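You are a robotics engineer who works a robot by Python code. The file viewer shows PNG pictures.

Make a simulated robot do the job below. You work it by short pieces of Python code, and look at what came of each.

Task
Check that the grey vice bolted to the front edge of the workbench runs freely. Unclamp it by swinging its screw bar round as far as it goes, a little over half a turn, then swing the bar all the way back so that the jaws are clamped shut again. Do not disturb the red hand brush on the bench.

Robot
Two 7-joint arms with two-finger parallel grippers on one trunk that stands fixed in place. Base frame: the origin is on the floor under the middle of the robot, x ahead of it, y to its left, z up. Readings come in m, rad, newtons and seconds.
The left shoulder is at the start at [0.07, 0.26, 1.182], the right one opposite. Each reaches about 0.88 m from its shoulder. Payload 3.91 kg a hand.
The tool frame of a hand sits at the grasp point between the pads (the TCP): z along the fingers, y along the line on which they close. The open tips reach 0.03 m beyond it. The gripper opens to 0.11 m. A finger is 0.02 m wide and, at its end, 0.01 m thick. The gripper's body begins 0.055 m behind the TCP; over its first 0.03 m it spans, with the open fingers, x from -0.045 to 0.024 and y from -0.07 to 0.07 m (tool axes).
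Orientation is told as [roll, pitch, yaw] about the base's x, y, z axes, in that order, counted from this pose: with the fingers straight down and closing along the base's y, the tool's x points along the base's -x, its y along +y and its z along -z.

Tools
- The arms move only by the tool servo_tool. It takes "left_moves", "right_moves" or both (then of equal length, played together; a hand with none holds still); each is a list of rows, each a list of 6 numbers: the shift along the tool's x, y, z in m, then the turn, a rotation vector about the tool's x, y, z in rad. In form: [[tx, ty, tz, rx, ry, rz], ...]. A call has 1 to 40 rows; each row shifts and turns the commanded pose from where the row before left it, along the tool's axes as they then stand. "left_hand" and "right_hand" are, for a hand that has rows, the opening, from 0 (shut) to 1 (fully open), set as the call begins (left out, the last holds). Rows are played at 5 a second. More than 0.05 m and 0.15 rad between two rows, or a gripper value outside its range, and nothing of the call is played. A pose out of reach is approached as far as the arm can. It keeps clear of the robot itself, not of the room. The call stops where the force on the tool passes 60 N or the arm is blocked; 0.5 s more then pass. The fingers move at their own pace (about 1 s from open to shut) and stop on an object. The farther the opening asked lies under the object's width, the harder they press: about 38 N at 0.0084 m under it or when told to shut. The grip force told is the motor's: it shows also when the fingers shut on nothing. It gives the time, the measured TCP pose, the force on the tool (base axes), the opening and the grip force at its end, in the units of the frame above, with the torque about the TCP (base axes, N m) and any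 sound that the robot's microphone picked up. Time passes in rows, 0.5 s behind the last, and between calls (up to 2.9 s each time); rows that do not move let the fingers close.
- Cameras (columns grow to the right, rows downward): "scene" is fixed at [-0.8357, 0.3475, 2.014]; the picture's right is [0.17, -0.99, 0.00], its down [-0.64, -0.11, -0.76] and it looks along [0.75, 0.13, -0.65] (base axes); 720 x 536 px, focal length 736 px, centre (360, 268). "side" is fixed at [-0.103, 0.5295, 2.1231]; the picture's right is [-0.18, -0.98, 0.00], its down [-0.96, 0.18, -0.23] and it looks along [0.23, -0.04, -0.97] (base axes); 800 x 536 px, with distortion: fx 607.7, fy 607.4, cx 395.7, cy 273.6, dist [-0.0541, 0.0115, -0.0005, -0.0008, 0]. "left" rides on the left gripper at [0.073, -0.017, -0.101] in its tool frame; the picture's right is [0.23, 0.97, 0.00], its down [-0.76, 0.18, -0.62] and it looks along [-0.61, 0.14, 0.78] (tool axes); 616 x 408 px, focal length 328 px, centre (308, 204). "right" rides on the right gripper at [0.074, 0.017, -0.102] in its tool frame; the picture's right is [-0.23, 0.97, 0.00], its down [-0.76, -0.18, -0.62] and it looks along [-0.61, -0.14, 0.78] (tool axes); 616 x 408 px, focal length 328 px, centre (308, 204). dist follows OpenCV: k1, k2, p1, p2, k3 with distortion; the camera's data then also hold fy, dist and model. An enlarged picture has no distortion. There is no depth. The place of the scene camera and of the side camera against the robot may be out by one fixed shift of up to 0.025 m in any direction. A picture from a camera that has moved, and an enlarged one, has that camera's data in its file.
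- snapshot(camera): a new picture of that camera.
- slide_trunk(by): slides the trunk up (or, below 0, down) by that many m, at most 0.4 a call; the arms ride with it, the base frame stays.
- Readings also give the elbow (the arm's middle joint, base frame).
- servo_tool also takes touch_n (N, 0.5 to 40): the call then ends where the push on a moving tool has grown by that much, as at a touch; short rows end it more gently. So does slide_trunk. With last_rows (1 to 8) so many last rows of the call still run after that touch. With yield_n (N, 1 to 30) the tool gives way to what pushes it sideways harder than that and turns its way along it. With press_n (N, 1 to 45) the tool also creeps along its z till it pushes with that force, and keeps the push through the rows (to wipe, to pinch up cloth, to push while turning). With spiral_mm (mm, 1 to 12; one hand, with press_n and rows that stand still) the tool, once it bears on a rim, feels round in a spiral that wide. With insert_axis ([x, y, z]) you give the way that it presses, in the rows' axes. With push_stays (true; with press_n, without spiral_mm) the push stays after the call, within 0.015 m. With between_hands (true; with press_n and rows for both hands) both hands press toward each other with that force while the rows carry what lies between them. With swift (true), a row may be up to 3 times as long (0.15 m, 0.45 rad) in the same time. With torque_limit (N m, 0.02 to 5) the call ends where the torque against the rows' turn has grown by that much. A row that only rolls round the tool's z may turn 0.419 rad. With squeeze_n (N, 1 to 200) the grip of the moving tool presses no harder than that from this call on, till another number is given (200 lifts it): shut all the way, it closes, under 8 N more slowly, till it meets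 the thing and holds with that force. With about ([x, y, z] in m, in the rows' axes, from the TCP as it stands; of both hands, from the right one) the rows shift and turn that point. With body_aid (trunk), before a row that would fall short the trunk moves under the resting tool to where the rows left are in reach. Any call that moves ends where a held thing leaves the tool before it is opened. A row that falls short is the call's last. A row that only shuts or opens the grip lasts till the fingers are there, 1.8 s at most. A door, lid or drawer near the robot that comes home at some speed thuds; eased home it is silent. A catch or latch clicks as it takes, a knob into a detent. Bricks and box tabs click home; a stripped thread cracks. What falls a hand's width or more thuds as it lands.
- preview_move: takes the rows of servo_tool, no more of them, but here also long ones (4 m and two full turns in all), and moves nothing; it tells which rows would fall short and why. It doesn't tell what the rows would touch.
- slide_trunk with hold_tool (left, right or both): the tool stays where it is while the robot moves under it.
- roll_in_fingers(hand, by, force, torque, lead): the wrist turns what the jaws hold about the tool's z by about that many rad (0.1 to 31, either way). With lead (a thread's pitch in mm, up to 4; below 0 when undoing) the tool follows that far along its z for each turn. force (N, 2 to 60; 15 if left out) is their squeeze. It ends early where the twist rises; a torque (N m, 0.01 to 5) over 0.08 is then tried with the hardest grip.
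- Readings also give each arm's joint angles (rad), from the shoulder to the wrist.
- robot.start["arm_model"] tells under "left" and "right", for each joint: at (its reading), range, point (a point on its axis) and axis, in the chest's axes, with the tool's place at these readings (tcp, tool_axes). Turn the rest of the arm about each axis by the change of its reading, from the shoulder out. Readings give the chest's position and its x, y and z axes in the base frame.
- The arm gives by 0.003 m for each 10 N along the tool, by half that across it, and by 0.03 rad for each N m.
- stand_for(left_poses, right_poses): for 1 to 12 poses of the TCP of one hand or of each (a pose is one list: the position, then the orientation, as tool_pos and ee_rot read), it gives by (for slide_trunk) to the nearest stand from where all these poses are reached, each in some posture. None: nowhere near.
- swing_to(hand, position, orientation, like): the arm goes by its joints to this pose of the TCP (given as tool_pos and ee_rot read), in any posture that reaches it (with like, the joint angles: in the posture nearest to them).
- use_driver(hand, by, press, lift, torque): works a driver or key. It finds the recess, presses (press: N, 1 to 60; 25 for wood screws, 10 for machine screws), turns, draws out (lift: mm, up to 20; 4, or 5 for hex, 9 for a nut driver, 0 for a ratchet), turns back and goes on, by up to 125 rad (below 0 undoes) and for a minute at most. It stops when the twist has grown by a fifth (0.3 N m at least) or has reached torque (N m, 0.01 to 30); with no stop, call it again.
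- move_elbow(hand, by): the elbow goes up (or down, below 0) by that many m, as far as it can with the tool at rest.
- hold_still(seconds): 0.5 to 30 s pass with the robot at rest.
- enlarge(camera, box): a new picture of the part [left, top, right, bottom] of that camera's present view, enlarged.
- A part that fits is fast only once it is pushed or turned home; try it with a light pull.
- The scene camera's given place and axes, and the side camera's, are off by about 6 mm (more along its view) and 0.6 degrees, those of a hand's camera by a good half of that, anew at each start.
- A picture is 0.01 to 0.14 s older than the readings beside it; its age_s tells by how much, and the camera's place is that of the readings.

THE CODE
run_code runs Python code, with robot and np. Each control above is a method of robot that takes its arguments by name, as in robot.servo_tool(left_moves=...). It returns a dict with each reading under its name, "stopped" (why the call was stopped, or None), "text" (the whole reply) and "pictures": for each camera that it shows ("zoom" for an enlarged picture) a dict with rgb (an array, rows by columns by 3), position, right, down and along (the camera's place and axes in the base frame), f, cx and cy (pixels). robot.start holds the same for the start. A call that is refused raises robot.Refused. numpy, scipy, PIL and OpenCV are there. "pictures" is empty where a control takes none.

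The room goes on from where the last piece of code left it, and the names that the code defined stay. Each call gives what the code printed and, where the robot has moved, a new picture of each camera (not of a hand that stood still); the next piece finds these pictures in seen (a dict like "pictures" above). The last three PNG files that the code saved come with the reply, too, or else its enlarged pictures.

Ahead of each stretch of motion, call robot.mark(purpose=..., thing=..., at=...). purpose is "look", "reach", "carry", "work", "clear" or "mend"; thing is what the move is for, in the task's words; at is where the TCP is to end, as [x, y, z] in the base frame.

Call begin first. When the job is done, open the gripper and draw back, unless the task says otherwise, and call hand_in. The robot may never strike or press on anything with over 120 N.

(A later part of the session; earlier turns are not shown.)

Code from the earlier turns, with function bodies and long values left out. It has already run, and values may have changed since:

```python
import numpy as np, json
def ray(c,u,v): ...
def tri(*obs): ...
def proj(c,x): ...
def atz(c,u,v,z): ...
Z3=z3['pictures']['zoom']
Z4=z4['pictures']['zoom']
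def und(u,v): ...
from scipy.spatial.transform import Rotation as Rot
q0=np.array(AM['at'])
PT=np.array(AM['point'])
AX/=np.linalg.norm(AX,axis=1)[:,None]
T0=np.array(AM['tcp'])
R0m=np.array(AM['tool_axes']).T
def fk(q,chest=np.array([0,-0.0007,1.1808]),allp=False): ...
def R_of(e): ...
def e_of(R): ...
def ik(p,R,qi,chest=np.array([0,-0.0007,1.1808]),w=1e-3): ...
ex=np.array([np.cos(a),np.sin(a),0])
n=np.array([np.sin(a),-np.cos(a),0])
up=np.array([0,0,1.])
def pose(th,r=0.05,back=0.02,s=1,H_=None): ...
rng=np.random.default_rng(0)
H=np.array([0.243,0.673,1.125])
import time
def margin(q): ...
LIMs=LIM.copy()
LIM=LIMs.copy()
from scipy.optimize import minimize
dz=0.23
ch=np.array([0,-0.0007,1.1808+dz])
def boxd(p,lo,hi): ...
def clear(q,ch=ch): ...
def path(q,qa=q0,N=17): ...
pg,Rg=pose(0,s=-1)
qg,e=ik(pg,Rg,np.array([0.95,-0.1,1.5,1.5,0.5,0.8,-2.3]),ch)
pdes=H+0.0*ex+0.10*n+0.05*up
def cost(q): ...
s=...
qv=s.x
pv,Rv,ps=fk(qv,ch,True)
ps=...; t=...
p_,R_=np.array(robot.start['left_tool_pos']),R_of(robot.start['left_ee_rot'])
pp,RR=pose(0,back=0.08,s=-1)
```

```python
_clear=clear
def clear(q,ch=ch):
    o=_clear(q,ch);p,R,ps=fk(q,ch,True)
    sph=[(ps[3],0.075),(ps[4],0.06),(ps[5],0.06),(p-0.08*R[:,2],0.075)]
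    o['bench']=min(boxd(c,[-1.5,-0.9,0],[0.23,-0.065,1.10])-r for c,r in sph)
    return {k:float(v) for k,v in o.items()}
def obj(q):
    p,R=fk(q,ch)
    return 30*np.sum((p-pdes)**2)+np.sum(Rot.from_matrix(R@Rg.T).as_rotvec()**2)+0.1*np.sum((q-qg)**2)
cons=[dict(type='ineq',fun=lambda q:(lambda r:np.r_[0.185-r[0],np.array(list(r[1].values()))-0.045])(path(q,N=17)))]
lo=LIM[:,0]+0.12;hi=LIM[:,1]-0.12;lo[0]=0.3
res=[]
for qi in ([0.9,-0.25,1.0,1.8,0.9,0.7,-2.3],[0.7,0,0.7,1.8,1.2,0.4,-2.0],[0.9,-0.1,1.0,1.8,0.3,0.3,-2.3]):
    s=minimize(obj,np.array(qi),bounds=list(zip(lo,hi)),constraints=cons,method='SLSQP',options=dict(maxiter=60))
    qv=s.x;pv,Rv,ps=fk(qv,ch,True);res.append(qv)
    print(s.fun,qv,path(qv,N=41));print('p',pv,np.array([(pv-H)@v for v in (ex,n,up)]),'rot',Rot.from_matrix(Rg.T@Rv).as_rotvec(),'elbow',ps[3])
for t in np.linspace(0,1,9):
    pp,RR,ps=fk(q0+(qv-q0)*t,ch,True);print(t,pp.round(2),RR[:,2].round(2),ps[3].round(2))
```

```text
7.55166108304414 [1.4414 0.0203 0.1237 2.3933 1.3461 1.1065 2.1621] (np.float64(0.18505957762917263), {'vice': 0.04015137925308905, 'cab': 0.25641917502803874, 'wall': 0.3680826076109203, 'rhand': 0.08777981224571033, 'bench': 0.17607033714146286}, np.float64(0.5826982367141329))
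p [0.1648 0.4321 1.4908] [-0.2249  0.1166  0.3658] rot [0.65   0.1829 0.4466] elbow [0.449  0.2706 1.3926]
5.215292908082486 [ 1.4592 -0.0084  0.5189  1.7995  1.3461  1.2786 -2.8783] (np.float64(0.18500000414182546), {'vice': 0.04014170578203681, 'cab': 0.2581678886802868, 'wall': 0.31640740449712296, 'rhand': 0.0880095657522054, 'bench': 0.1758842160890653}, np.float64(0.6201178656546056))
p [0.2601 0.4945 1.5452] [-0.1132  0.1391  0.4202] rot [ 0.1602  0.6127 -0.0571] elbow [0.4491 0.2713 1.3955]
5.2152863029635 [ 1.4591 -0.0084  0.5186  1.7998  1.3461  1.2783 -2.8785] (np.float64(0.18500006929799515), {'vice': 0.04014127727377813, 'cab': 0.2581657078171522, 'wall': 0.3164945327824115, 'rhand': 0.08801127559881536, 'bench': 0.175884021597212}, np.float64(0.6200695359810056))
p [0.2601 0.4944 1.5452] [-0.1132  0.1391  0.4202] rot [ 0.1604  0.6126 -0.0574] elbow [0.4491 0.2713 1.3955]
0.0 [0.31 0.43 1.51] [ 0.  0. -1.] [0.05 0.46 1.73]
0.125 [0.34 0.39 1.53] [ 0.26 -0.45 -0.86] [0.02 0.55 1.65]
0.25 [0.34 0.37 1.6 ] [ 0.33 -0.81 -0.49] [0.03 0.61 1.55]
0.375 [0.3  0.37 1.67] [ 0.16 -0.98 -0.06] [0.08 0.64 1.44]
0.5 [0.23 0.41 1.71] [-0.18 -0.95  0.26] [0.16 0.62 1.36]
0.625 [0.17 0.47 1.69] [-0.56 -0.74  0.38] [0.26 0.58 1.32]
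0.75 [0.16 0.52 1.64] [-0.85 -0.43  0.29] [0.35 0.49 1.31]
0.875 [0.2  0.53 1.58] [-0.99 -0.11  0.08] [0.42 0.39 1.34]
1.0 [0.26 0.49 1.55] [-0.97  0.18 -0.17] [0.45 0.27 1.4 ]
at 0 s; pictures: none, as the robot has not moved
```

```python
def rodr(a,t):
    K=np.array([[0,-a[2],a[1]],[a[2],0,-a[0]],[-a[1],a[0],0]])
    return np.eye(3)+np.sin(t)[:,None,None]*K+(1-np.cos(t))[:,None,None]*(K@K)
def fkv(Q,ch):
    N=len(Q);R=np.tile(np.eye(3),(N,1,1));t=np.zeros((N,3));ps=[]
    for i in range(7):
        ps.append(R@PT[i]+t+ch);Ri=rodr(AX[i],Q[:,i]-q0[i])
        t=t+np.einsum('nij,nj->ni',R,PT[i]-Ri@PT[i]);R=R@Ri
    return R@T0+t+ch,R@R0m,ps
def boxv(P,lo,hi):
    l=np.c_[(P-H)@ex,(P-H)@n,P[:,2]];return np.linalg.norm(np.maximum(0,np.maximum(np.array(lo)-l,l-np.array(hi))),axis=1)
def seg(qa,qb,ch,N=25):
    Q=qa+(qb-qa)*np.linspace(0,1,N)[:,None];p,R,ps=fkv(Q,ch)
    sph=[(ps[3],0.075),((ps[3]+ps[1])/2,0.055),((ps[3]+ps[4])/2,0.05),(ps[4],0.06),(ps[5],0.06),(p-0.08*R[:,:,2],0.075),(p+R@[0.073,-0.017,-0.101],0.03),(p+R@[0,0.05,0.02],0.02),(p+R@[0,-0.05,0.02],0.02)]
    rh=[np.array([0.383,0.108,ch[2]+z]) for z in (0.01,0.06,0.12)]
    cl=np.array([min((boxv(c,[-0.085,-0.25,1.0],[0.085,0.015,1.215])-r).min() for c,r in sph),
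        min((boxv(c,[-0.09,0.31,0],[0.4,1.0,0.99])-r).min() for c,r in sph),
        min((boxv(c,[-1.5,-0.9,0],[0.23,-0.065,1.145])-r).min() for c,r in sph),
        min((np.linalg.norm(c-x,axis=1)-r-0.015).min() for c,r in sph for x in rh)])
    d=p[-1]-p[0];tt=np.clip((p-p[0])@d/(d@d+1e-9),0,1);dev=np.linalg.norm(p-p[0]-tt[:,None]*d,axis=1).max()
    L=np.linalg.norm(np.diff(p,axis=0),axis=1).sum()
    A=np.arccos(np.clip((np.einsum('nij,nij->n',R[1:],R[:-1])-1)/2,-1,1)).sum()
    sink=min(p[0,2],p[-1,2])-p[:,2].min()
    return dict(cl=cl,dev=dev,L=L,A=A,sink=sink,J=np.linalg.norm(qb-qa))
def plan2(qs,qe,ch,inits,c=0.05):
    def ev(q):return seg(qs,q,ch),seg(q,qe,ch)
    def ob(q):
        a,b=ev(q);return a['L']+b['L']+0.08*(a['A']+b['A'])+0.05*(a['J']+b['J'])
    def cn(q):
        a,b=ev(q);return np.r_[a['cl']-c,b['cl']-c,0.17-a['dev'],0.17-b['dev'],0.03-a['sink'],0.03-b['sink']]
    out=[]
    for qi in inits:
        s=minimize(ob,np.array(qi),bounds=list(zip(LIM[:,0]+0.12,LIM[:,1]-0.12)),constraints=[dict(type='ineq',fun=cn)],method='SLSQP',options=dict(maxiter=60))
        if cn(s.x).min()>-0.003: out.append((s.fun,s.x))
    out.sort(key=lambda x:x[0]);return out
def show(qs,ch):
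    for qa,qb in zip(qs[:-1],qs[1:]):
        print({k:np.round(v,3) for k,v in seg(qa,qb,ch,61).items()})
        for t in np.linspace(0,1,5):
            pp,RR,ps=fk(qa+(qb-qa)*t,ch,True);print('   ',t,pp.round(2),RR[:,2].round(2),ps[3].round(2))
dz=0.21;ch=np.array([0,-0.0007,1.1808+dz])
pdes=H+0.01*ex+0.11*n+0.03*up
qe,e=ik(pdes,Rg,np.array([0.9,-0.2,1.3,1.7,0.7,0.8,-2.3]),ch);print(qe,e)
qh=q0.copy()
for d_ in np.linspace(0,dz,12): qh,e=ik(p_,R_,qh,np.array([0,-0.0007,1.1808+d_]))
print('hold',qh,e)
t=time.time()
for qs in (q0,qh):
    o=plan2(qs,qe,ch,[(qs+qe)/2,[0.8,1.4,0,1.9,0,0.9,0.5],[1.2,0.8,0.2,2.0,0.9,0.5,-0.8]])
    print([round(x[0],3) for x in o],time.time()-t)
    if o: print(o[0][1]);show([qs,o[0][1],qe],ch)
```

```text
[ 0.9898 -0.2771  1.3492  1.6655  0.7799  0.7975 -2.2977] 7.213280495712138e-07
hold [-0.0723  2.182   0.2251  2.4567 -1.14    0.466   2.6531] 6.043852437246585e-07
[np.float64(1.952), np.float64(1.952), np.float64(1.957)] 2.2873148918151855
[ 1.385   0.5702  0.1642  1.0394 -1.0431  1.8776 -0.6896]
{'cl': array([0.049, 0.298, 0.138, 0.23 ]), 'dev': np.float64(0.074), 'L': np.float64(0.271), 'A': np.float64(4.819), 'sink': np.float64(0.0), 'J': np.float64(3.945)}
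    0.0 [0.31 0.43 1.49] [ 0.  0. -1.] [0.05 0.46 1.71]
    0.25 [0.32 0.45 1.54] [ 0.29 -0.69 -0.66] [0.02 0.59 1.57]
    0.5 [0.32 0.49 1.59] [ 0.12 -0.99  0.02] [0.09 0.64 1.42]
    0.75 [0.35 0.53 1.61] [-0.41 -0.78  0.47] [0.24 0.59 1.33]
    1.0 [0.42 0.49 1.65] [-0.85 -0.22  0.47] [0.39 0.47 1.36]
{'cl': array([0.05 , 0.105, 0.131, 0.132]), 'dev': np.float64(0.103), 'L': np.float64(0.584), 'A': np.float64(4.489), 'sink': np.float64(0.0), 'J': np.float64(3.122)}
    0.0 [0.42 0.49 1.65] [-0.85 -0.22  0.47] [0.39 0.47 1.36]
    0.25 [0.43 0.49 1.64] [-0.82 -0.17  0.55] [0.41 0.4  1.32]
    0.5 [0.43 0.57 1.58] [-0.74  0.14  0.66] [0.42 0.34 1.27]
    0.75 [0.41 0.64 1.4 ] [-0.66  0.57  0.48] [0.41 0.26 1.23]
    1.0 [0.33 0.6  1.16] [-0.7   0.71  0.  ] [0.38 0.18 1.19]
[np.float64(2.081), np.float64(2.195), np.float64(2.211)] 6.103799343109131
[ 1.2577  0.928   0.2424  0.4042 -1.3461  1.1715 -0.668 ]
{'cl': array([0.05 , 0.263, 0.134, 0.241]), 'dev': np.float64(0.055), 'L': np.float64(0.492), 'A': np.float64(3.36), 'sink': np.float64(0.0), 'J': np.float64(4.373)}
    0.0 [0.31 0.43 1.28] [-0. -0. -1.] [0.12 0.57 1.61]
    0.25 [0.42 0.48 1.4 ] [ 0.44 -0.43 -0.79] [0.07 0.62 1.51]
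    0.5 [0.45 0.57 1.51] [ 0.69 -0.7  -0.19] [0.09 0.64 1.41]
    0.75 [0.47 0.65 1.54] [ 0.57 -0.66  0.49] [0.18 0.62 1.35]
    1.0 [0.54 0.67 1.55] [ 0.25 -0.32  0.91] [0.29 0.57 1.35]
{'cl': array([0.049, 0.105, 0.13 , 0.132]), 'dev': np.float64(0.065), 'L': np.float64(0.611), 'A': np.float64(4.015), 'sink': np.float64(0.0), 'J': np.float64(3.414)}
    0.0 [0.54 0.67 1.55] [ 0.25 -0.32  0.91] [0.29 0.57 1.35]
    0.25 [0.58 0.64 1.59] [ 0.02 -0.09  1.  ] [0.36 0.49 1.31]
    0.5 [0.55 0.68 1.55] [-0.22  0.35  0.91] [0.4  0.4  1.26]
    0.75 [0.46 0.7  1.38] [-0.45  0.73  0.52] [0.41 0.3  1.22]
    1.0 [0.33 0.6  1.16] [-0.7   0.71  0.  ] [0.38 0.18 1.19]
at 0 s; pictures: none, as the robot has not moved
```

```python
def uvec(th):return ex*np.cos(th)+up*np.sin(th)
def mintilt(th,dz,qi,r=0.055,mg=0.08):
    ch=np.array([0,-0.0007,1.1808+dz]);u=uvec(th);g=H+r*u
    def eq(q):
        p,R=fk(q,ch);return np.r_[(p+0.012*R[:,2]-g)*10,R[:,1]@u]
    lo=LIM[:,0]+mg;hi=LIM[:,1]-mg;hi[1]=2.54;lo[1]=1.7;lo[6]=-9;hi[6]=9
    s=minimize(lambda q:fk(q,ch)[1][:,2]@n,qi,bounds=list(zip(lo,hi)),constraints=[dict(type='eq',fun=eq)],method='SLSQP',options=dict(maxiter=100))
    return s.x,np.abs(eq(s.x)).max(),ch
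for dz in (-0.3,-0.2,-0.1,0,0.1,0.2):
    print('dz',dz);qi=np.array([-0.6,2.5,0.5,1.9,-1.3,0.3,1.0])
    for th in (0,0.9,1.8,2.7,3.6):
        q,e,ch=mintilt(th,dz,qi);qi=q;p,R,ps=fk(q,ch,True);d=R[:,2]
        print('  ',th,'tilt',np.degrees(np.arccos(-d@n)).round(1),'w(ex,up)',np.round([d@ex,d[2]],2),q.round(2),round(e,4),ps[3].round(2))
```

```text
dz -0.3
   0 tilt 45.6 w(ex,up) [0.63 0.33] [ 0.79  1.93 -0.41  2.15  0.   -1.93 -0.64] 0.0 [0.   0.62 0.99]
   0.9 tilt 45.2 w(ex,up) [0.6  0.38] [ 0.72  1.98 -0.27  2.14  0.   -1.93  0.45] 0.0 [-0.    0.61  1.01]
   1.8 tilt 48.6 w(ex,up) [0.6  0.45] [ 0.88  2.03 -0.35  2.28  0.   -1.93  1.29] 0.0 [-0.03  0.6   1.01]
   2.7 tilt 55.4 w(ex,up) [0.52 0.64] [ 0.64  2.54 -0.75  2.43  0.   -1.93  2.59] 0.1441 [-0.09  0.49  1.14]
   3.6 tilt 55.4 w(ex,up) [0.52 0.64] [ 0.64  2.54 -0.75  2.43  0.   -1.93  2.59] 0.5108 [-0.09  0.49  1.14]
dz -0.2
   0 tilt 59.7 w(ex,up) [ 0.8  -0.32] [ 0.33  2.54 -0.26  2.15 -1.39 -0.38 -0.92] 0.0 [-0.    0.48  1.28]
   0.9 tilt 64.4 w(ex,up) [ 0.89 -0.17] [ 0.49  2.54 -0.23  2.23 -1.39 -0.5  -0.24] 0.0 [-0.05  0.48  1.27]
   1.8 tilt 70.7 w(ex,up) [ 0.94 -0.05] [ 0.72  2.54 -0.24  2.42 -1.39 -0.57  0.08] 0.0 [-0.11  0.48  1.23]
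   2.7 tilt 76.7 w(ex,up) [ 0.93 -0.28] [ 0.9   2.54 -0.18  2.43 -1.39 -0.21  0.74] 0.0 [-0.15  0.48  1.2 ]
   3.6 tilt 75.8 w(ex,up) [ 0.86 -0.45] [ 0.84  2.54 -0.24  2.43 -1.39 -0.09 -0.41] 0.0 [-0.14  0.48  1.21]
dz -0.1
   0 tilt 50.4 w(ex,up) [ 0.55 -0.54] [ 0.02  2.54 -0.3   2.09 -1.39 -0.14 -0.6 ] 0.0 [0.09 0.48 1.39]
   0.9 tilt 58.6 w(ex,up) [ 0.71 -0.48] [ 0.28  2.54 -0.29  2.22 -1.39 -0.24 -0.07] 0.0 [0.01 0.48 1.38]
   1.8 tilt 67.3 w(ex,up) [ 0.82 -0.42] [ 0.58  2.54 -0.3   2.42 -1.39 -0.28  0.29] 0.0 [-0.07  0.48  1.35]
   2.7 tilt 71.9 w(ex,up) [ 0.72 -0.62] [ 0.7   2.54 -0.3   2.43 -1.39 -0.01 -4.19] 0.0 [-0.1   0.48  1.34]
   3.6 tilt 63.9 w(ex,up) [ 0.56 -0.7 ] [ 0.45  2.54 -0.33  2.43 -1.39  0.02 -3.33] 0.0 [-0.04  0.48  1.37]
dz 0
   0 tilt 35.2 w(ex,up) [ 0.24 -0.52] [-0.47  2.54 -0.28  1.95 -1.39  0.04 -0.4 ] 0.0 [0.23 0.48 1.44]
   0.9 tilt 44.5 w(ex,up) [ 0.36 -0.6 ] [-0.17  2.54 -0.3   2.1  -1.39 -0.01  0.22] 0.0 [0.15 0.48 1.48]
   1.8 tilt 52.7 w(ex,up) [ 0.42 -0.68] [ 0.1   2.54 -0.32  2.28 -1.39  0.02  1.01] 0.0 [0.07 0.48 1.49]
   2.7 tilt 50.8 w(ex,up) [ 0.28 -0.72] [ 0.04  2.54 -0.33  2.35 -1.39  0.13  2.49] 0.0 [0.09 0.48 1.49]
   3.6 tilt 38.0 w(ex,up) [ 0.08 -0.61] [-0.35  2.54 -0.28  2.27 -1.39  0.19  3.35] 0.0 [0.2  0.48 1.46]
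dz 0.1
   0 tilt 22.6 w(ex,up) [ 0.09 -0.37] [-0.95  2.54 -0.19  1.78 -1.39  0.13 -0.23] 0.0 [0.34 0.48 1.44]
   0.9 tilt 28.2 w(ex,up) [ 0.11 -0.46] [-0.71  2.54 -0.24  1.94 -1.39  0.12  0.57] 0.0 [0.29 0.48 1.5 ]
   1.8 tilt 31.8 w(ex,up) [ 0.08 -0.52] [-0.57  2.54 -0.26  2.12 -1.39  0.16  1.63] 0.0 [0.26 0.48 1.52]
   2.7 tilt 27.4 w(ex,up) [-0.01 -0.46] [-0.71  2.54 -0.22  2.19 -1.39  0.21  2.75] 0.0 [0.29 0.48 1.5 ]
   3.6 tilt 21.2 w(ex,up) [-0.04 -0.36] [-0.97  2.54 -0.14  2.1  -1.39  0.22  3.68] 0.0 [0.34 0.48 1.43]
dz 0.2
   0 tilt 32.7 w(ex,up) [ 0.14 -0.52] [-1.07  2.36 -0.01  1.76 -1.34 -0.05 -0.15] 0.0 [0.32 0.53 1.48]
   0.9 tilt 23.5 w(ex,up) [ 0.09 -0.39] [-1.07  2.48 -0.1   1.82 -1.39  0.07  0.75] 0.0 [0.35 0.49 1.5 ]
   1.8 tilt 19.8 w(ex,up) [ 0.03 -0.34] [-1.07  2.54 -0.12  1.97 -1.39  0.15  1.86] 0.0 [0.36 0.48 1.5 ]
   2.7 tilt 24.9 w(ex,up) [-0.02 -0.42] [-1.07  2.45 -0.05  2.07 -1.39  0.12  2.9 ] 0.0 [0.34 0.5  1.49]
   3.6 tilt 34.5 w(ex,up) [-0.02 -0.57] [-1.07  2.34 -0.01  2.04 -1.31  0.02  3.66] 0.0 [0.32 0.53 1.48]
at 0 s; pictures: none, as the robot has not moved
```

```python
def planN(qs,qe,ch,init,c=0.045):
    cache={}
    def sg(a,b):
        k=(a.tobytes(),b.tobytes())
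        if k not in cache:cache[k]=seg(a,b,ch,17)
        return cache[k]
    def ev(x):
        Q=[qs]+list(x.reshape(-1,7))+[qe];return [sg(a,b) for a,b in zip(Q[:-1],Q[1:])]
    def ob(x):return sum(s['L']+0.08*s['A']+0.05*s['J'] for s in ev(x))
    def cn(x):return np.concatenate([np.r_[s['cl']-c,0.15-s['dev'],0.03-s['sink']] for s in ev(x)])
    m=len(init)
    s=minimize(ob,np.array(init).ravel(),bounds=list(zip(LIM[:,0]+0.1,LIM[:,1]-0.1))*m,constraints=[dict(type='ineq',fun=cn)],method='SLSQP',options=dict(maxiter=80))
    return s.fun,cn(s.x).min(),list(s.x.reshape(-1,7))
t=time.time();PL={}
for nm,qs in (('ride',q0),('hold',qh)):
    for m in (2,3):
        best=None
        for k in range(2):
            if k==0: init=[qs+(qe-qs)*(i+1)/(m+1) for i in range(m)]
            else:
                init=[[0.8,1.5,0.6,2.1,-1.2,-0.3,1.0],[0.9,0.6,0.5,2.2,-0.3,-0.8,-0.5],[0.9,0.1,0.9,2.0,0.6,0,-1.7]]
                if m==2:init=[init[0],(np.array(init[1])+init[2])/2]
            r=planN(qs,qe,ch,init)
            if r[1]>-0.004 and (best is None or r[0]<best[0]):best=r
        print(nm,m,time.time()-t)
        if best:
            PL[nm,m]=best[2];print(best[0]);print(np.round(best[2],2));show([qs]+best[2]+[qe],ch)
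```

```text
ride 2 3.4759206771850586
1.6988089917385083
[[ 1.11  1.1  -0.2   1.64 -0.68  1.91 -0.05]
 [ 0.78 -0.21  0.99  1.72  0.3   1.53 -1.37]]
{'cl': array([0.044, 0.348, 0.133, 0.242]), 'dev': np.float64(0.016), 'L': np.float64(0.078), 'A': np.float64(4.091), 'sink': np.float64(0.0), 'J': np.float64(3.107)}
    0.0 [0.31 0.43 1.48] [ 0.  0. -1.] [0.05 0.46 1.7 ]
    0.25 [0.31 0.42 1.49] [ 0.13 -0.58 -0.81] [0.01 0.56 1.6 ]
    0.5 [0.3  0.43 1.51] [ 0.03 -0.92 -0.39] [0.04 0.62 1.48]
    0.75 [0.3  0.43 1.53] [-0.32 -0.95 -0.04] [0.12 0.64 1.38]
    1.0 [0.32 0.42 1.54] [-0.71 -0.7   0.05] [0.24 0.59 1.33]
{'cl': array([0.045, 0.104, 0.146, 0.185]), 'dev': np.float64(0.029), 'L': np.float64(0.268), 'A': np.float64(3.762), 'sink': np.float64(0.0), 'J': np.float64(2.467)}
    0.0 [0.32 0.42 1.54] [-0.71 -0.7   0.05] [0.24 0.59 1.33]
    0.25 [0.33 0.41 1.55] [-0.79 -0.61  0.11] [0.32 0.52 1.27]
    0.5 [0.33 0.43 1.53] [-0.83 -0.48  0.3 ] [0.36 0.43 1.21]
    0.75 [0.34 0.48 1.46] [-0.82 -0.23  0.52] [0.37 0.32 1.16]
    1.0 [0.34 0.5  1.33] [-0.75  0.13  0.65] [0.35 0.21 1.13]
{'cl': array([0.045, 0.095, 0.126, 0.132]), 'dev': np.float64(0.038), 'L': np.float64(0.229), 'A': np.float64(1.882), 'sink': np.float64(0.0), 'J': np.float64(1.347)}
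    0.0 [0.34 0.5  1.33] [-0.75  0.13  0.65] [0.35 0.21 1.13]
    0.25 [0.34 0.54 1.3 ] [-0.73  0.33  0.6 ] [0.36 0.2  1.14]
    0.5 [0.33 0.58 1.26] [-0.72  0.51  0.46] [0.37 0.2  1.15]
    0.75 [0.33 0.6  1.21] [-0.72  0.65  0.26] [0.38 0.19 1.17]
    1.0 [0.33 0.6  1.15] [-0.7   0.71  0.  ] [0.38 0.18 1.18]
ride 3 7.989262342453003
1.6598782786968138
[[ 1.13  1.04  0.33  1.91 -1.37 -1.21  0.49]
 [ 0.87  0.45  0.89  2.08 -0.51 -1.2  -0.93]
 [ 0.93 -0.3   1.13  2.    0.35  0.11 -2.24]]
{'cl': array([0.045, 0.345, 0.133, 0.242]), 'dev': np.float64(0.031), 'L': np.float64(0.33), 'A': np.float64(2.153), 'sink': np.float64(0.0), 'J': np.float64(3.363)}
    0.0 [0.31 0.43 1.48] [ 0.  0. -1.] [0.05 0.46 1.7 ]
    0.25 [0.37 0.52 1.5 ] [ 0.57  0.07 -0.82] [0.01 0.56 1.6 ]
    0.5 [0.42 0.6  1.54] [ 0.9   0.19 -0.39] [0.04 0.63 1.47]
    0.75 [0.45 0.65 1.58] [0.92 0.4  0.01] [0.13 0.63 1.37]
    1.0 [0.47 0.67 1.61] [0.75 0.64 0.16] [0.25 0.59 1.33]
{'cl': array([0.045, 0.134, 0.149, 0.253]), 'dev': np.float64(0.021), 'L': np.float64(0.144), 'A': np.float64(0.273), 'sink': np.float64(0.0), 'J': np.float64(1.876)}
    0.0 [0.47 0.67 1.61] [0.75 0.64 0.16] [0.25 0.59 1.33]
    0.25 [0.48 0.65 1.61] [0.78 0.59 0.23] [0.28 0.56 1.3 ]
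    0.5 [0.48 0.66 1.59] [0.77 0.59 0.26] [0.31 0.53 1.26]
    0.75 [0.47 0.67 1.56] [0.74 0.63 0.26] [0.33 0.49 1.22]
    1.0 [0.45 0.7  1.5 ] [0.69 0.7  0.2 ] [0.33 0.44 1.18]
{'cl': array([0.089, 0.104, 0.184, 0.141]), 'dev': np.float64(0.02), 'L': np.float64(0.238), 'A': np.float64(1.273), 'sink': np.float64(0.0), 'J': np.float64(2.193)}
    0.0 [0.45 0.7  1.5 ] [0.69 0.7  0.2 ] [0.33 0.44 1.18]
    0.25 [0.46 0.7  1.49] [0.59 0.7  0.39] [0.36 0.38 1.17]
    0.5 [0.44 0.7  1.45] [0.38 0.81 0.45] [0.37 0.31 1.16]
    0.75 [0.42 0.69 1.38] [0.11 0.93 0.35] [0.38 0.24 1.16]
    1.0 [0.39 0.65 1.29] [-0.15  0.98  0.15] [0.37 0.17 1.17]
{'cl': array([0.045, 0.095, 0.128, 0.132]), 'dev': np.float64(0.02), 'L': np.float64(0.169), 'A': np.float64(0.813), 'sink': np.float64(0.0), 'J': np.float64(0.907)}
    0.0 [0.39 0.65 1.29] [-0.15  0.98  0.15] [0.37 0.17 1.17]
    0.25 [0.37 0.65 1.24] [-0.31  0.95  0.07] [0.38 0.18 1.17]
    0.5 [0.36 0.64 1.2 ] [-0.46  0.89  0.01] [0.38 0.18 1.18]
    0.75 [0.34 0.62 1.17] [-0.59  0.8  -0.01] [0.38 0.18 1.18]
    1.0 [0.33 0.6  1.15] [-0.7   0.71  0.  ] [0.38 0.18 1.18]
hold 2 11.842593908309937
1.8867615372216444
[[ 1.14  1.12 -0.3   0.5  -1.37  1.46 -0.53]
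 [ 0.88  0.51  0.69  0.64 -0.32  1.66 -1.29]]
{'cl': array([0.045, 0.254, 0.128, 0.241]), 'dev': np.float64(0.031), 'L': np.float64(0.376), 'A': np.float64(3.078), 'sink': np.float64(0.0), 'J': np.float64(4.222)}
    0.0 [0.31 0.43 1.27] [-0. -0. -1.] [0.12 0.57 1.6 ]
    0.25 [0.39 0.48 1.34] [ 0.27 -0.43 -0.86] [0.07 0.61 1.52]
    0.5 [0.43 0.55 1.4 ] [ 0.51 -0.75 -0.41] [0.08 0.64 1.42]
    0.75 [0.47 0.62 1.43] [ 0.57 -0.8   0.19] [0.15 0.63 1.35]
    1.0 [0.53 0.65 1.44] [ 0.46 -0.57  0.68] [0.24 0.6  1.34]
{'cl': array([0.045, 0.143, 0.148, 0.256]), 'dev': np.float64(0.035), 'L': np.float64(0.154), 'A': np.float64(2.108), 'sink': np.float64(0.0), 'J': np.float64(1.771)}
    0.0 [0.53 0.65 1.44] [ 0.46 -0.57  0.68] [0.24 0.6  1.34]
    0.25 [0.55 0.64 1.47] [ 0.24 -0.46  0.86] [0.27 0.57 1.31]
    0.5 [0.55 0.65 1.46] [ 0.04 -0.28  0.96] [0.3  0.54 1.27]
    0.75 [0.54 0.66 1.43] [-0.14 -0.08  0.99] [0.32 0.5  1.23]
    1.0 [0.52 0.68 1.36] [-0.28  0.11  0.95] [0.33 0.46 1.2 ]
{'cl': array([0.045, 0.095, 0.125, 0.132]), 'dev': np.float64(0.033), 'L': np.float64(0.328), 'A': np.float64(2.524), 'sink': np.float64(0.0), 'J': np.float64(2.257)}
    0.0 [0.52 0.68 1.36] [-0.28  0.11  0.95] [0.33 0.46 1.2 ]
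    0.25 [0.51 0.68 1.37] [-0.36  0.3   0.88] [0.36 0.4  1.18]
    0.5 [0.47 0.68 1.34] [-0.47  0.53  0.71] [0.38 0.33 1.17]
    0.75 [0.4  0.67 1.25] [-0.59  0.71  0.39] [0.39 0.26 1.17]
    1.0 [0.33 0.6  1.15] [-0.7   0.71  0.  ] [0.38 0.18 1.18]
hold 3 17.263417720794678
1.7649291071727515
[[ 1.16  1.07 -0.12  1.72 -1.37 -1.22  1.03]
 [ 0.71  0.51  0.62  1.91 -0.22 -1.33 -0.71]
 [ 0.76 -0.3   1.02  1.96  0.49  0.01 -2.09]]
{'cl': array([0.044, 0.254, 0.128, 0.241]), 'dev': np.float64(0.03), 'L': np.float64(0.43), 'A': np.float64(1.764), 'sink': np.float64(0.0), 'J': np.float64(2.993)}
    0.0 [0.31 0.43 1.27] [-0. -0. -1.] [0.12 0.57 1.6 ]
    0.25 [0.42 0.5  1.33] [ 0.58  0.04 -0.81] [0.07 0.62 1.51]
    0.5 [0.49 0.58 1.4 ] [ 0.85  0.22 -0.47] [0.08 0.64 1.42]
    0.75 [0.53 0.64 1.44] [ 0.86  0.45 -0.24] [0.15 0.63 1.35]
    1.0 [0.57 0.66 1.49] [ 0.76  0.63 -0.15] [0.25 0.59 1.34]
{'cl': array([0.045, 0.129, 0.151, 0.273]), 'dev': np.float64(0.045), 'L': np.float64(0.184), 'A': np.float64(0.328), 'sink': np.float64(0.0), 'J': np.float64(2.327)}
    0.0 [0.57 0.66 1.49] [ 0.76  0.63 -0.15] [0.25 0.59 1.34]
    0.25 [0.59 0.63 1.51] [ 0.82  0.57 -0.07] [0.28 0.56 1.3 ]
    0.5 [0.59 0.62 1.5 ] [ 0.83  0.56 -0.03] [0.3  0.53 1.25]
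    0.75 [0.58 0.65 1.47] [ 0.8   0.6  -0.05] [0.3 0.5 1.2]
    1.0 [0.54 0.69 1.4 ] [ 0.75  0.65 -0.14] [0.3  0.46 1.15]
{'cl': array([0.095, 0.077, 0.181, 0.181]), 'dev': np.float64(0.019), 'L': np.float64(0.244), 'A': np.float64(1.303), 'sink': np.float64(0.0), 'J': np.float64(2.248)}
    0.0 [0.54 0.69 1.4 ] [ 0.75  0.65 -0.14] [0.3  0.46 1.15]
    0.25 [0.54 0.68 1.4 ] [0.74 0.67 0.1 ] [0.32 0.39 1.13]
    0.5 [0.52 0.69 1.37] [0.57 0.79 0.23] [0.34 0.32 1.12]
    0.75 [0.47 0.68 1.31] [0.29 0.94 0.19] [0.34 0.25 1.12]
    1.0 [0.42 0.64 1.22] [-0.02  1.    0.05] [0.34 0.17 1.13]
{'cl': array([0.045, 0.095, 0.13 , 0.132]), 'dev': np.float64(0.023), 'L': np.float64(0.135), 'A': np.float64(0.893), 'sink': np.float64(0.0), 'J': np.float64(0.998)}
    0.0 [0.42 0.64 1.22] [-0.02  1.    0.05] [0.34 0.17 1.13]
    0.25 [0.39 0.65 1.2 ] [-0.22  0.97  0.02] [0.35 0.18 1.14]
    0.5 [0.36 0.64 1.17] [-0.41  0.91 -0.01] [0.36 0.18 1.15]
    0.75 [0.34 0.62 1.16] [-0.57  0.82 -0.02] [0.37 0.18 1.17]
    1.0 [0.33 0.6  1.15] [-0.7   0.71  0.  ] [0.38 0.18 1.18]
at 0 s; pictures: none, as the robot has not moved
```

```python
def mintilt(th,dz,qi,r=0.055,mg=0.08):
    ch=np.array([0,-0.0007,1.1808+dz]);u=uvec(th);g=H+r*u
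    def eq(q):
        p,R=fk(q,ch);return np.r_[(p+0.012*R[:,2]-g)*10,R[:,1]@u]
    lo=LIM[:,0]+mg;hi=LIM[:,1]-mg;hi[1]=2.54;lo[1]=1.9
    s=minimize(lambda q:fk(q,ch)[1][:,2]@n,qi,bounds=list(zip(lo,hi)),constraints=[dict(type='eq',fun=eq)],method='SLSQP',options=dict(maxiter=100))
    return s.x,np.abs(eq(s.x)).max(),ch
for t0 in (np.pi,0):
  for dz in (0,0.04,0.08,0.12):
    print('end',t0,'dz',dz);qi=np.array([-0.6,2.5,-0.2,2.1,-1.3,0.2,0.0])
    for th in (0,0.9,1.8,2.7,3.2,3.4,3.6,3.8):
        q,e,ch=mintilt(t0+th,dz,qi);qi=q;p,R,ps=fk(q,ch,True);d=R[:,2];u=uvec(t0+th);tt=uvec(t0+th+np.pi/2)
        print('  ',th,'tilt',np.degrees(np.arccos(-d@n)).round(1),'w(ex,up)',np.round([d@ex,d[2]],2),'pivot',np.degrees(np.arcsin(d@u)).round(0),'roll',np.degrees(np.arctan2(d@tt,-d@n)).round(0),q.round(2),round(e,4),ps[3].round(2))
```

```text
.0 [0.25 0.48 1.43]
   1.8 tilt 29.6 w(ex,up) [ 0.1  -0.48] pivot 30.0 roll -1.0 [-0.65  2.54 -0.25  2.02 -1.39  0.13  1.58] 0.0 [0.28 0.48 1.41]
   2.7 tilt 32.1 w(ex,up) [ 0.19 -0.5 ] pivot 22.0 roll -24.0 [-0.57  2.54 -0.27  1.94 -1.39  0.07  2.39] 0.0 [0.26 0.48 1.42]
   3.2 tilt 35.7 w(ex,up) [ 0.25 -0.53] pivot 13.0 roll -34.0 [-0.45  2.54 -0.28  1.96 -1.39  0.04  2.79] 0.0 [0.23 0.48 1.44]
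   3.4 tilt 37.6 w(ex,up) [ 0.27 -0.55] pivot 7.0 roll -37.0 [-0.39  2.54 -0.29  1.97 -1.39  0.04  2.92] 0.0 [0.21 0.48 1.45]
   3.6 tilt 41.6 w(ex,up) [ 0.14 -0.65] pivot -9.0 roll -41.0 [-0.35  2.54 -0.3   1.84 -1.39  0.23  2.92] 0.0 [0.2  0.48 1.46]
   3.8 tilt 48.0 w(ex,up) [ 0.03 -0.74] pivot -26.0 roll -42.0 [-0.32  2.54 -0.33  1.73 -1.39  0.41  2.92] 0.0 [0.19 0.48 1.46]
end 3.141592653589793 dz 0.04
   0 tilt 34.6 w(ex,up) [ 0.04 -0.57] pivot -2.0 roll 35.0 [-0.46  2.54 -0.27  2.26 -1.39  0.21 -0.1 ] 0.0 [0.23 0.48 1.48]
   0.9 tilt 26.3 w(ex,up) [ 0.   -0.44] pivot 20.0 roll 17.0 [-0.76  2.54 -0.21  2.13 -1.39  0.2   0.82] 0.0 [0.3  0.48 1.42]
   1.8 tilt 24.3 w(ex,up) [ 0.05 -0.41] pivot 24.0 roll -3.0 [-0.86  2.54 -0.2   1.96 -1.39  0.16  1.68] 0.0 [0.32 0.48 1.4 ]
   2.7 tilt 26.7 w(ex,up) [ 0.12 -0.43] pivot 17.0 roll -21.0 [-0.77  2.54 -0.23  1.87 -1.39  0.11  2.46] 0.0 [0.31 0.48 1.42]
   3.2 tilt 29.9 w(ex,up) [ 0.17 -0.47] pivot 8.0 roll -29.0 [-0.65  2.54 -0.25  1.9  -1.39  0.08  2.86] 0.0 [0.28 0.48 1.45]
   3.4 tilt 32.6 w(ex,up) [ 0.07 -0.53] pivot -4.0 roll -32.0 [-0.61  2.54 -0.27  1.81 -1.39  0.22  2.92] 0.0 [0.27 0.48 1.46]
   3.6 tilt 39.1 w(ex,up) [-0.08 -0.63] pivot -20.0 roll -34.0 [-0.59  2.54 -0.31  1.67 -1.39  0.42  2.92] 0.0 [0.27 0.48 1.46]
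   3.8 tilt 48.3 w(ex,up) [-0.21 -0.71] pivot -37.0 roll -33.0 [-0.58  2.54 -0.37  1.52 -1.39  0.64  2.92] 0.0 [0.26 0.48 1.46]
end 3.141592653589793 dz 0.08
   0 tilt 26.8 w(ex,up) [-0.02 -0.45] pivot 1.0 roll 27.0 [-0.73  2.54 -0.21  2.2  -1.39  0.22  0.02] 0.0 [0.3  0.48 1.47]
   0.9 tilt 21.4 w(ex,up) [-0.03 -0.36] pivot 18.0 roll 12.0 [-0.97  2.54 -0.15  2.06 -1.39  0.2   0.93] 0.0 [0.34 0.48 1.41]
   1.8 tilt 20.4 w(ex,up) [ 0.02 -0.35] pivot 20.0 roll -4.0 [-1.04  2.54 -0.15  1.88 -1.39  0.17  1.74] 0.0 [0.35 0.48 1.39]
   2.7 tilt 22.4 w(ex,up) [ 0.08 -0.37] pivot 13.0 roll -18.0 [-0.95  2.54 -0.19  1.8  -1.39  0.14  2.51] 0.0 [0.34 0.48 1.41]
   3.2 tilt 25.0 w(ex,up) [ 0.09 -0.41] pivot 4.0 roll -25.0 [-0.84  2.54 -0.22  1.81 -1.39  0.13  2.92] 0.0 [0.32 0.48 1.44]
   3.4 tilt 29.9 w(ex,up) [-0.09 -0.49] pivot -12.0 roll -28.0 [-0.83  2.54 -0.25  1.65 -1.39  0.36  2.92] 0.0 [0.32 0.48 1.45]
   3.6 tilt 38.9 w(ex,up) [-0.25 -0.58] pivot -29.0 roll -28.0 [-0.82  2.54 -0.32  1.5  -1.39  0.59  2.92] 0.0 [0.31 0.48 1.45]
   3.8 tilt 50.9 w(ex,up) [-0.41 -0.66] pivot -47.0 roll -24.0 [-0.85  2.54 -0.42  1.33 -1.39  0.88  2.92] 0.0 [0.32 0.48 1.44]
end 3.141592653589793 dz 0.12
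   0 tilt 21.6 w(ex,up) [-0.05 -0.36] pivot 3.0 roll 21.0 [-0.95  2.54 -0.15  2.13 -1.39  0.22  0.12] 0.0 [0.34 0.48 1.46]
   0.9 tilt 22.4 w(ex,up) [ 0.   -0.38] pivot 17.0 roll 15.0 [-1.07  2.49 -0.08  2.03 -1.39  0.13  0.98] 0.0 [0.35 0.49 1.42]
   1.8 tilt 25.6 w(ex,up) [ 0.06 -0.43] pivot 26.0 roll -2.0 [-1.07  2.45 -0.06  1.88 -1.39  0.06  1.77] 0.0 [0.34 0.5  1.41]
   2.7 tilt 22.0 w(ex,up) [ 0.1  -0.36] pivot 14.0 roll -17.0 [-1.07  2.51 -0.12  1.77 -1.39  0.08  2.58] 0.0 [0.35 0.49 1.42]
   3.2 tilt 21.8 w(ex,up) [-0.01 -0.37] pivot -2.0 roll -22.0 [-1.03  2.54 -0.18  1.68 -1.39  0.24  2.92] 0.0 [0.35 0.48 1.43]
   3.4 tilt 29.1 w(ex,up) [-0.2  -0.44] pivot -18.0 roll -23.0 [-1.03  2.54 -0.23  1.51 -1.39  0.48  2.92] 0.0 [0.35 0.48 1.43]
   3.6 tilt 40.1 w(ex,up) [-0.37 -0.53] pivot -34.0 roll -22.0 [-1.04  2.54 -0.32  1.34 -1.39  0.75  2.92] 0.0 [0.35 0.48 1.43]
   3.8 tilt 54.5 w(ex,up) [-0.52 -0.63] pivot -53.0 roll -17.0 [-1.07  2.53 -0.45  1.17 -1.39  1.08  2.92] 0.0 [0.35 0.49 1.42]
end 0 dz 0
   0 tilt 35.2 w(ex,up) [ 0.24 -0.52] pivot 14.0 roll -33.0 [-0.47  2.54 -0.28  1.95 -1.39  0.04 -0.4 ] 0.0 [0.23 0.48 1.44]
   0.9 tilt 44.5 w(ex,up) [ 0.36 -0.6 ] pivot -14.0 roll -43.0 [-0.17  2.54 -0.3   2.1  -1.39 -0.01  0.22] 0.0 [0.15 0.48 1.48]
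   1.8 tilt 52.7 w(ex,up) [ 0.42 -0.68] pivot -49.0 roll -23.0 [ 0.1   2.54 -0.32  2.28 -1.39  0.02  1.01] 0.0 [0.07 0.48 1.49]
   2.7 tilt 50.8 w(ex,up) [ 0.28 -0.72] pivot -34.0 roll 40.0 [ 0.04  2.54 -0.33  2.35 -1.39  0.13  2.49] 0.0 [0.09 0.48 1.49]
   3.2 tilt 44.1 w(ex,up) [ 0.09 -0.69] pivot -3.0 roll 44.0 [-0.18  2.54 -0.31  2.26 -1.39  0.25  2.92] 0.0 [0.15 0.48 1.48]
   3.4 tilt 45.5 w(ex,up) [-0.19 -0.69] pivot 21.0 roll 41.0 [-0.34  2.54 -0.35  2.03 -1.39  0.5   2.92] 0.0 [0.2  0.48 1.46]
   3.6 tilt 53.2 w(ex,up) [-0.45 -0.66] pivot 44.0 roll 34.0 [-0.53  2.54 -0.43  1.77 -1.39  0.78  2.92] 0.0 [0.25 0.48 1.43]
   3.8 tilt 64.0 w(ex,up) [-0.33 -0.84] pivot 51.0 roll 46.0 [-0.25  2.41 -0.41  1.82 -1.39  0.69  2.92] 0.0 [0.17 0.52 1.44]
end 0 dz 0.04
   0 tilt 29.5 w(ex,up) [ 0.16 -0.46] pivot 9.0 roll -28.0 [-0.67  2.54 -0.25  1.89 -1.39  0.09 -0.32] 0.0 [0.28 0.48 1.44]
   0.9 tilt 37.5 w(ex,up) [ 0.24 -0.56] pivot -17.0 roll -34.0 [-0.39  2.54 -0.29  2.04 -1.39  0.06  0.36] 0.0 [0.21 0.48 1.49]
   1.8 tilt 44.0 w(ex,up) [ 0.25 -0.65] pivot -43.0 roll -7.0 [-0.17  2.54 -0.31  2.21 -1.39  0.09  1.33] 0.0 [0.15 0.48 1.52]
   2.7 tilt 40.0 w(ex,up) [ 0.11 -0.63] pivot -22.0 roll 35.0 [-0.29  2.54 -0.29  2.28 -1.39  0.19  2.6 ] 0.0 [0.19 0.48 1.51]
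   3.2 tilt 37.3 w(ex,up) [-0.21 -0.57] pivot 14.0 roll 35.0 [-0.54  2.54 -0.3   2.05 -1.39  0.45  2.92] 0.0 [0.25 0.48 1.47]
   3.4 tilt 45.2 w(ex,up) [-0.46 -0.54] pivot 36.0 roll 30.0 [-0.7   2.54 -0.37  1.8  -1.39  0.72  2.92] 0.0 [0.29 0.48 1.44]
   3.6 tilt 57.8 w(ex,up) [-0.5  -0.69] pivot 48.0 roll 37.0 [-0.57  2.44 -0.38  1.73 -1.39  0.78  2.92] 0.0 [0.25 0.51 1.44]
   3.8 tilt 67.2 w(ex,up) [-0.33 -0.86] pivot 52.0 roll 51.0 [-0.22  2.29 -0.38  1.83 -1.39  0.61  2.92] 0.0 [0.15 0.55 1.45]
end 0 dz 0.08
   0 tilt 24.6 w(ex,up) [ 0.11 -0.4 ] pivot 6.0 roll -24.0 [-0.86  2.54 -0.21  1.82 -1.39  0.12 -0.26] 0.0 [0.32 0.48 1.44]
   0.9 tilt 31.1 w(ex,up) [ 0.15 -0.49] pivot -17.0 roll -26.0 [-0.6   2.54 -0.26  1.97 -1.39  0.1   0.5 ] 0.0 [0.27 0.48 1.5 ]
   1.8 tilt 35.5 w(ex,up) [ 0.12 -0.57] pivot -36.0 roll 1.0 [-0.44  2.54 -0.28  2.15 -1.39  0.14  1.55] 0.0 [0.23 0.48 1.53]
   2.7 tilt 31.0 w(ex,up) [ 0.01 -0.51] pivot -13.0 roll 28.0 [-0.58  2.54 -0.24  2.22 -1.39  0.21  2.7 ] 0.0 [0.26 0.48 1.5 ]
   3.2 tilt 36.4 w(ex,up) [-0.4  -0.43] pivot 25.0 roll 27.0 [-0.84  2.54 -0.29  1.86 -1.39  0.62  2.92] 0.0 [0.32 0.48 1.44]
   3.4 tilt 48.8 w(ex,up) [-0.62 -0.42] pivot 45.0 roll 21.0 [-0.98  2.54 -0.38  1.61 -1.39  0.91  2.92] 0.0 [0.34 0.48 1.41]
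   3.6 tilt 61.2 w(ex,up) [-0.5  -0.72] pivot 50.0 roll 42.0 [-0.57  2.32 -0.31  1.72 -1.39  0.72  2.92] 0.0 [0.23 0.54 1.46]
   3.8 tilt 69.4 w(ex,up) [-0.33 -0.88] pivot 53.0 roll 54.0 [-0.22  2.18 -0.36  1.84 -1.39  0.53  2.92] 0.0 [0.14 0.58 1.46]
end 0 dz 0.12
   0 tilt 20.9 w(ex,up) [ 0.07 -0.35] pivot 4.0 roll -20.0 [-1.03  2.54 -0.17  1.75 -1.39  0.14 -0.2 ] 0.0 [0.35 0.48 1.43]
   0.9 tilt 25.7 w(ex,up) [ 0.09 -0.42] pivot -16.0 roll -20.0 [-0.81  2.54 -0.22  1.91 -1.39  0.13  0.62] 0.0 [0.31 0.48 1.49]
   1.8 tilt 28.5 w(ex,up) [ 0.05 -0.47] pivot -28.0 roll 4.0 [-0.68  2.54 -0.24  2.09 -1.39  0.17  1.69] 0.0 [0.29 0.48 1.52]
   2.7 tilt 24.4 w(ex,up) [-0.03 -0.41] pivot -9.0 roll 23.0 [-0.82  2.54 -0.19  2.16 -1.39  0.21  2.79] 0.0 [0.32 0.48 1.49]
   3.2 tilt 38.1 w(ex,up) [-0.51 -0.34] pivot 32.0 roll 21.0 [-1.07  2.54 -0.26  1.7  -1.39  0.74  2.92] 0.0 [0.35 0.48 1.42]
   3.4 tilt 52.2 w(ex,up) [-0.65 -0.45] pivot 48.0 roll 24.0 [-1.05  2.46 -0.29  1.55 -1.39  0.91  2.92] 0.0 [0.33 0.5  1.42]
   3.6 tilt 63.6 w(ex,up) [-0.5  -0.74] pivot 51.0 roll 45.0 [-0.6   2.22 -0.24  1.7  -1.39  0.65  2.92] 0.0 [0.22 0.57 1.47]
   3.8 tilt 70.8 w(ex,up) [-0.32 -0.89] pivot 53.0 roll 57.0 [-0.23  2.08 -0.34  1.83 -1.39  0.45  2.92] 0.0 [0.14 0.6  1.46]
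at 0 s; pictures: none, as the robot has not moved
```

```python
def gpose(th,w,r=0.056,L=0.013,adv=0.0):
    u=uvec(np.pi+th);d=w[0]*ex+w[1]*up-n*np.sqrt(1-w[0]**2-w[1]**2)
    y=np.cross(d,-u);y/=np.linalg.norm(y);x=np.cross(y,d)
    return H+r*u+adv*n-(0.03-L)*d,np.c_[x,y,d]
def rows_of(p,R,poses):
    out=[]
    for p2,R2 in poses:
        out.append([float(v) for v in np.r_[R.T@(p2-p),Rot.from_matrix(R.T@R2).as_rotvec()]]);p,R=p2,R2
    return out
def line(p,R,p2,R2,N):
    rv=Rot.from_matrix(R.T@R2).as_rotvec()
    return [(p+(p2-p)*t,R@Rot.from_rotvec(rv*t).as_matrix()) for t in np.linspace(0,1,N+1)[1:]]
for w in ((0.1,-0.72),(0.1,-0.66),(0.1,-0.6)):
    pg,Rg=gpose(0,w)
    ps=line(p_,R_,pg-0.08*Rg[:,2],Rg,6)+[(pg,Rg)]+[gpose(t,w) for t in np.arange(0.2,3.81,0.2)]
    print(w,robot.preview_move(left_moves=rows_of(p_,R_,ps))['text'],'\n')
for nm,c,u,v in [('bodyR top',Z3,500,428),('bodyL',Z3,247,233)]:
    print(nm,[ (z,np.round([(atz(c,u,v,z)-[0.238,0.661,1.132])@k for k in (ex,n,up)],4)) for z in (1.14,1.15,1.16)])
for nm,a_,b_ in [('bodyR top',(500,428),(436,320)),('jaw front R',(497,528),(400,277))]:
    x,e=tri((Z3,*a_),(Z4,*b_));print(nm,e,np.round([(x-[0.238,0.661,1.132])@k for k in (ex,n,up)],4))
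```

```text
(0.1, -0.72) left hand would fall short: row 1, 2, 3, 4, 5, 6, 7, 8, 9 (row 1: joint 2, 5 at its end (1 is at the shoulder); short by 0.011 m and 0.14 rad; another posture of the arm reaches the last pose; with body_aid the robot looks for a place from which the rows are in reach) 

(0.1, -0.66) left hand would fall short: row 1, 2, 3, 4, 5, 6, 7, 8, 9, 10, 11 (row 1: joint 2, 5 at its end (1 is at the shoulder); short by 0.014 m and 0.192 rad; another posture of the arm reaches the last pose; with body_aid the robot looks for a place from which the rows are in reach) 

(0.1, -0.6) left hand would fall short: row 1, 2, 3, 4, 5, 6, 7, 8, 9, 10, 11, 26 (row 1: joint 2, 5 at its end (1 is at the shoulder); short by 0.015 m and 0.209 rad; another posture of the arm reaches the last pose; with body_aid the robot looks for a place from which the rows are in reach) 

bodyR top [(1.14, array([-0.0429, -0.0225,  0.008 ])), (1.15, array([-0.0459, -0.0238,  0.018 ])), (1.16, array([-0.0489, -0.025 ,  0.028 ]))]
bodyL [(1.14, array([ 0.0406, -0.0182,  0.008 ])), (1.15, array([ 0.0368, -0.0195,  0.018 ])), (1.16, array([ 0.033 , -0.0208,  0.028 ]))]
bodyR top [0.0018, 0.0018] [-0.0509 -0.0278  0.038 ]
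jaw front R [0.002, 0.002] [-0.0782 -0.0532  0.0838]
at 0 s; pictures: scene, side
```

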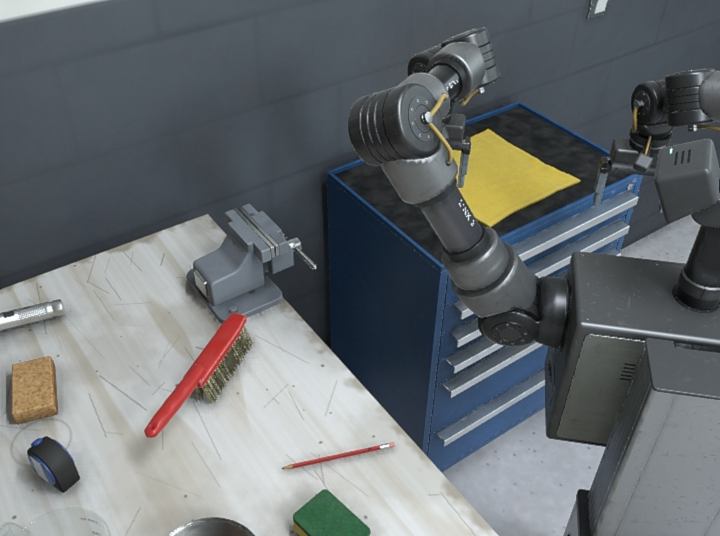

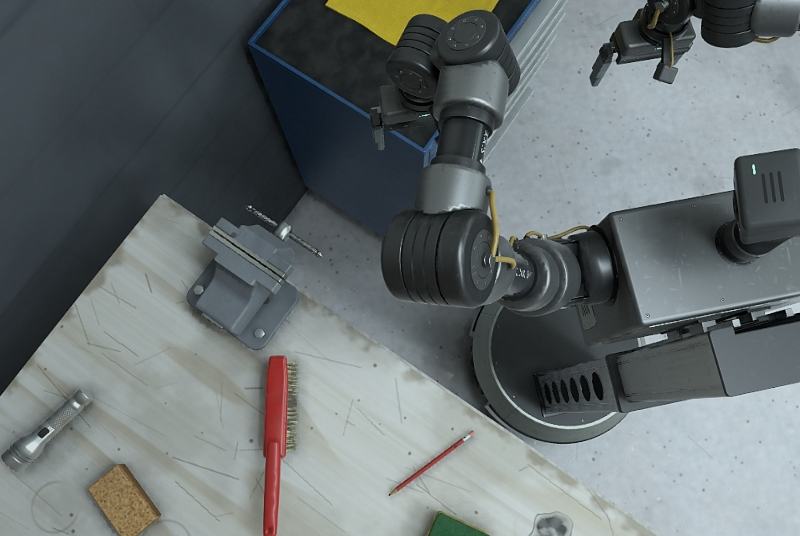

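```python
def bestmargin(p,R,dz,qi):
    ch=np.array([0,-0.0007,1.1808+dz])
    def eq(x):
        a,b=fk(x[:7],ch);return np.r_[(a-p)*5,Rot.from_matrix(b@R.T).as_rotvec()]
    s=minimize(lambda x:-x[7],np.r_[qi,0],constraints=[dict(type='eq',fun=eq),dict(type='ineq',fun=lambda x:np.r_[x[:7]-LIM[:,0]-x[7],LIM[:,1]-x[:7]-x[7]])],method='SLSQP',options=dict(maxiter=60))
    return s.x[7],s.x[:7]
for dz in (0,0.06,0.09,0.12):
    for w in ((0.1,-0.72),(0.05,-0.64),(0.05,-0.57),(0.05,-0.5)):
        o=[]
        for th in (0,0.4,0.8,1.6,2.4,3.2,3.4,3.6,3.8):
            m,q=bestmargin(*gpose(th,w),dz,np.array([-0.6,2.45,-0.2,2.1,-1.3,0.2,min(th*0.88,2.9)]));o.append(m)
        print(dz,w,np.round(o,2))
for th in (0,0.4,0.8):
    print(robot.preview_move(left_moves=rows_of(p_,R_,[gpose(th,(0.1,-0.72))]))['text'])
```

```text
0 (0.1, -0.72) [0.05 0.08 0.1  0.13 0.13 0.08 0.07 0.06 0.04]
0 (0.05, -0.64) [ 0.02  0.05  0.07  0.1   0.08  0.04  0.03  0.02 -0.03]
0 (0.05, -0.57) [-0.    0.02  0.04  0.07  0.06  0.02  0.01 -0.   -0.09]
0 (0.05, -0.5) [-0.02 -0.    0.02  0.04  0.03 -0.   -0.01 -0.02 -0.14]
0.06 (0.1, -0.72) [ 0.12  0.15  0.17  0.2   0.19  0.15  0.14  0.05 -0.08]
0.06 (0.05, -0.64) [ 0.09  0.11  0.14  0.16  0.14  0.11  0.1  -0.   -0.15]
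0.06 (0.05, -0.57) [ 0.06  0.09  0.1   0.12  0.11  0.08  0.07 -0.06 -0.21]
0.06 (0.05, -0.5) [ 0.04  0.06  0.08  0.09  0.08  0.05  0.04 -0.1  -0.27]
0.09 (0.1, -0.72) [ 0.16  0.18  0.21  0.23  0.22  0.18  0.12  0.01 -0.13]
0.09 (0.05, -0.64) [ 0.12  0.15  0.16  0.18  0.17  0.14  0.08 -0.05 -0.2 ]
0.09 (0.05, -0.57) [ 0.09  0.11  0.13  0.15  0.14  0.1   0.04 -0.1  -0.27]
0.09 (0.05, -0.5) [ 0.07  0.08  0.1   0.11  0.1   0.08 -0.   -0.15 -0.33]
0.12 (0.1, -0.72) [ 0.19  0.22  0.24  0.26  0.25  0.19  0.09 -0.03 -0.17]
0.12 (0.05, -0.64) [ 0.15  0.17  0.19  0.21  0.2   0.16  0.04 -0.09 -0.25]
0.12 (0.05, -0.57) [ 0.12  0.14  0.15  0.17  0.16  0.13 -0.   -0.15 -0.32]
0.12 (0.05, -0.5) [ 0.09  0.11  0.12  0.13  0.12  0.09 -0.04 -0.2  -0.38]
left hand would fall short: row 1 (row 1: joint 2, 5 at its end (1 is at the shoulder); short by 0.22 m and 2.077 rad; another posture of the arm reaches the last pose; with body_aid the robot looks for a place from which the rows are in reach)
left hand would fall short: row 1 (row 1: joint 2, 5 at its end (1 is at the shoulder); short by 0.218 m and 1.78 rad; another posture of the arm reaches the last pose; with body_aid the robot looks for a place from which the rows are in reach)
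every row is in reach
at 0 s; pictures: scene, side
```

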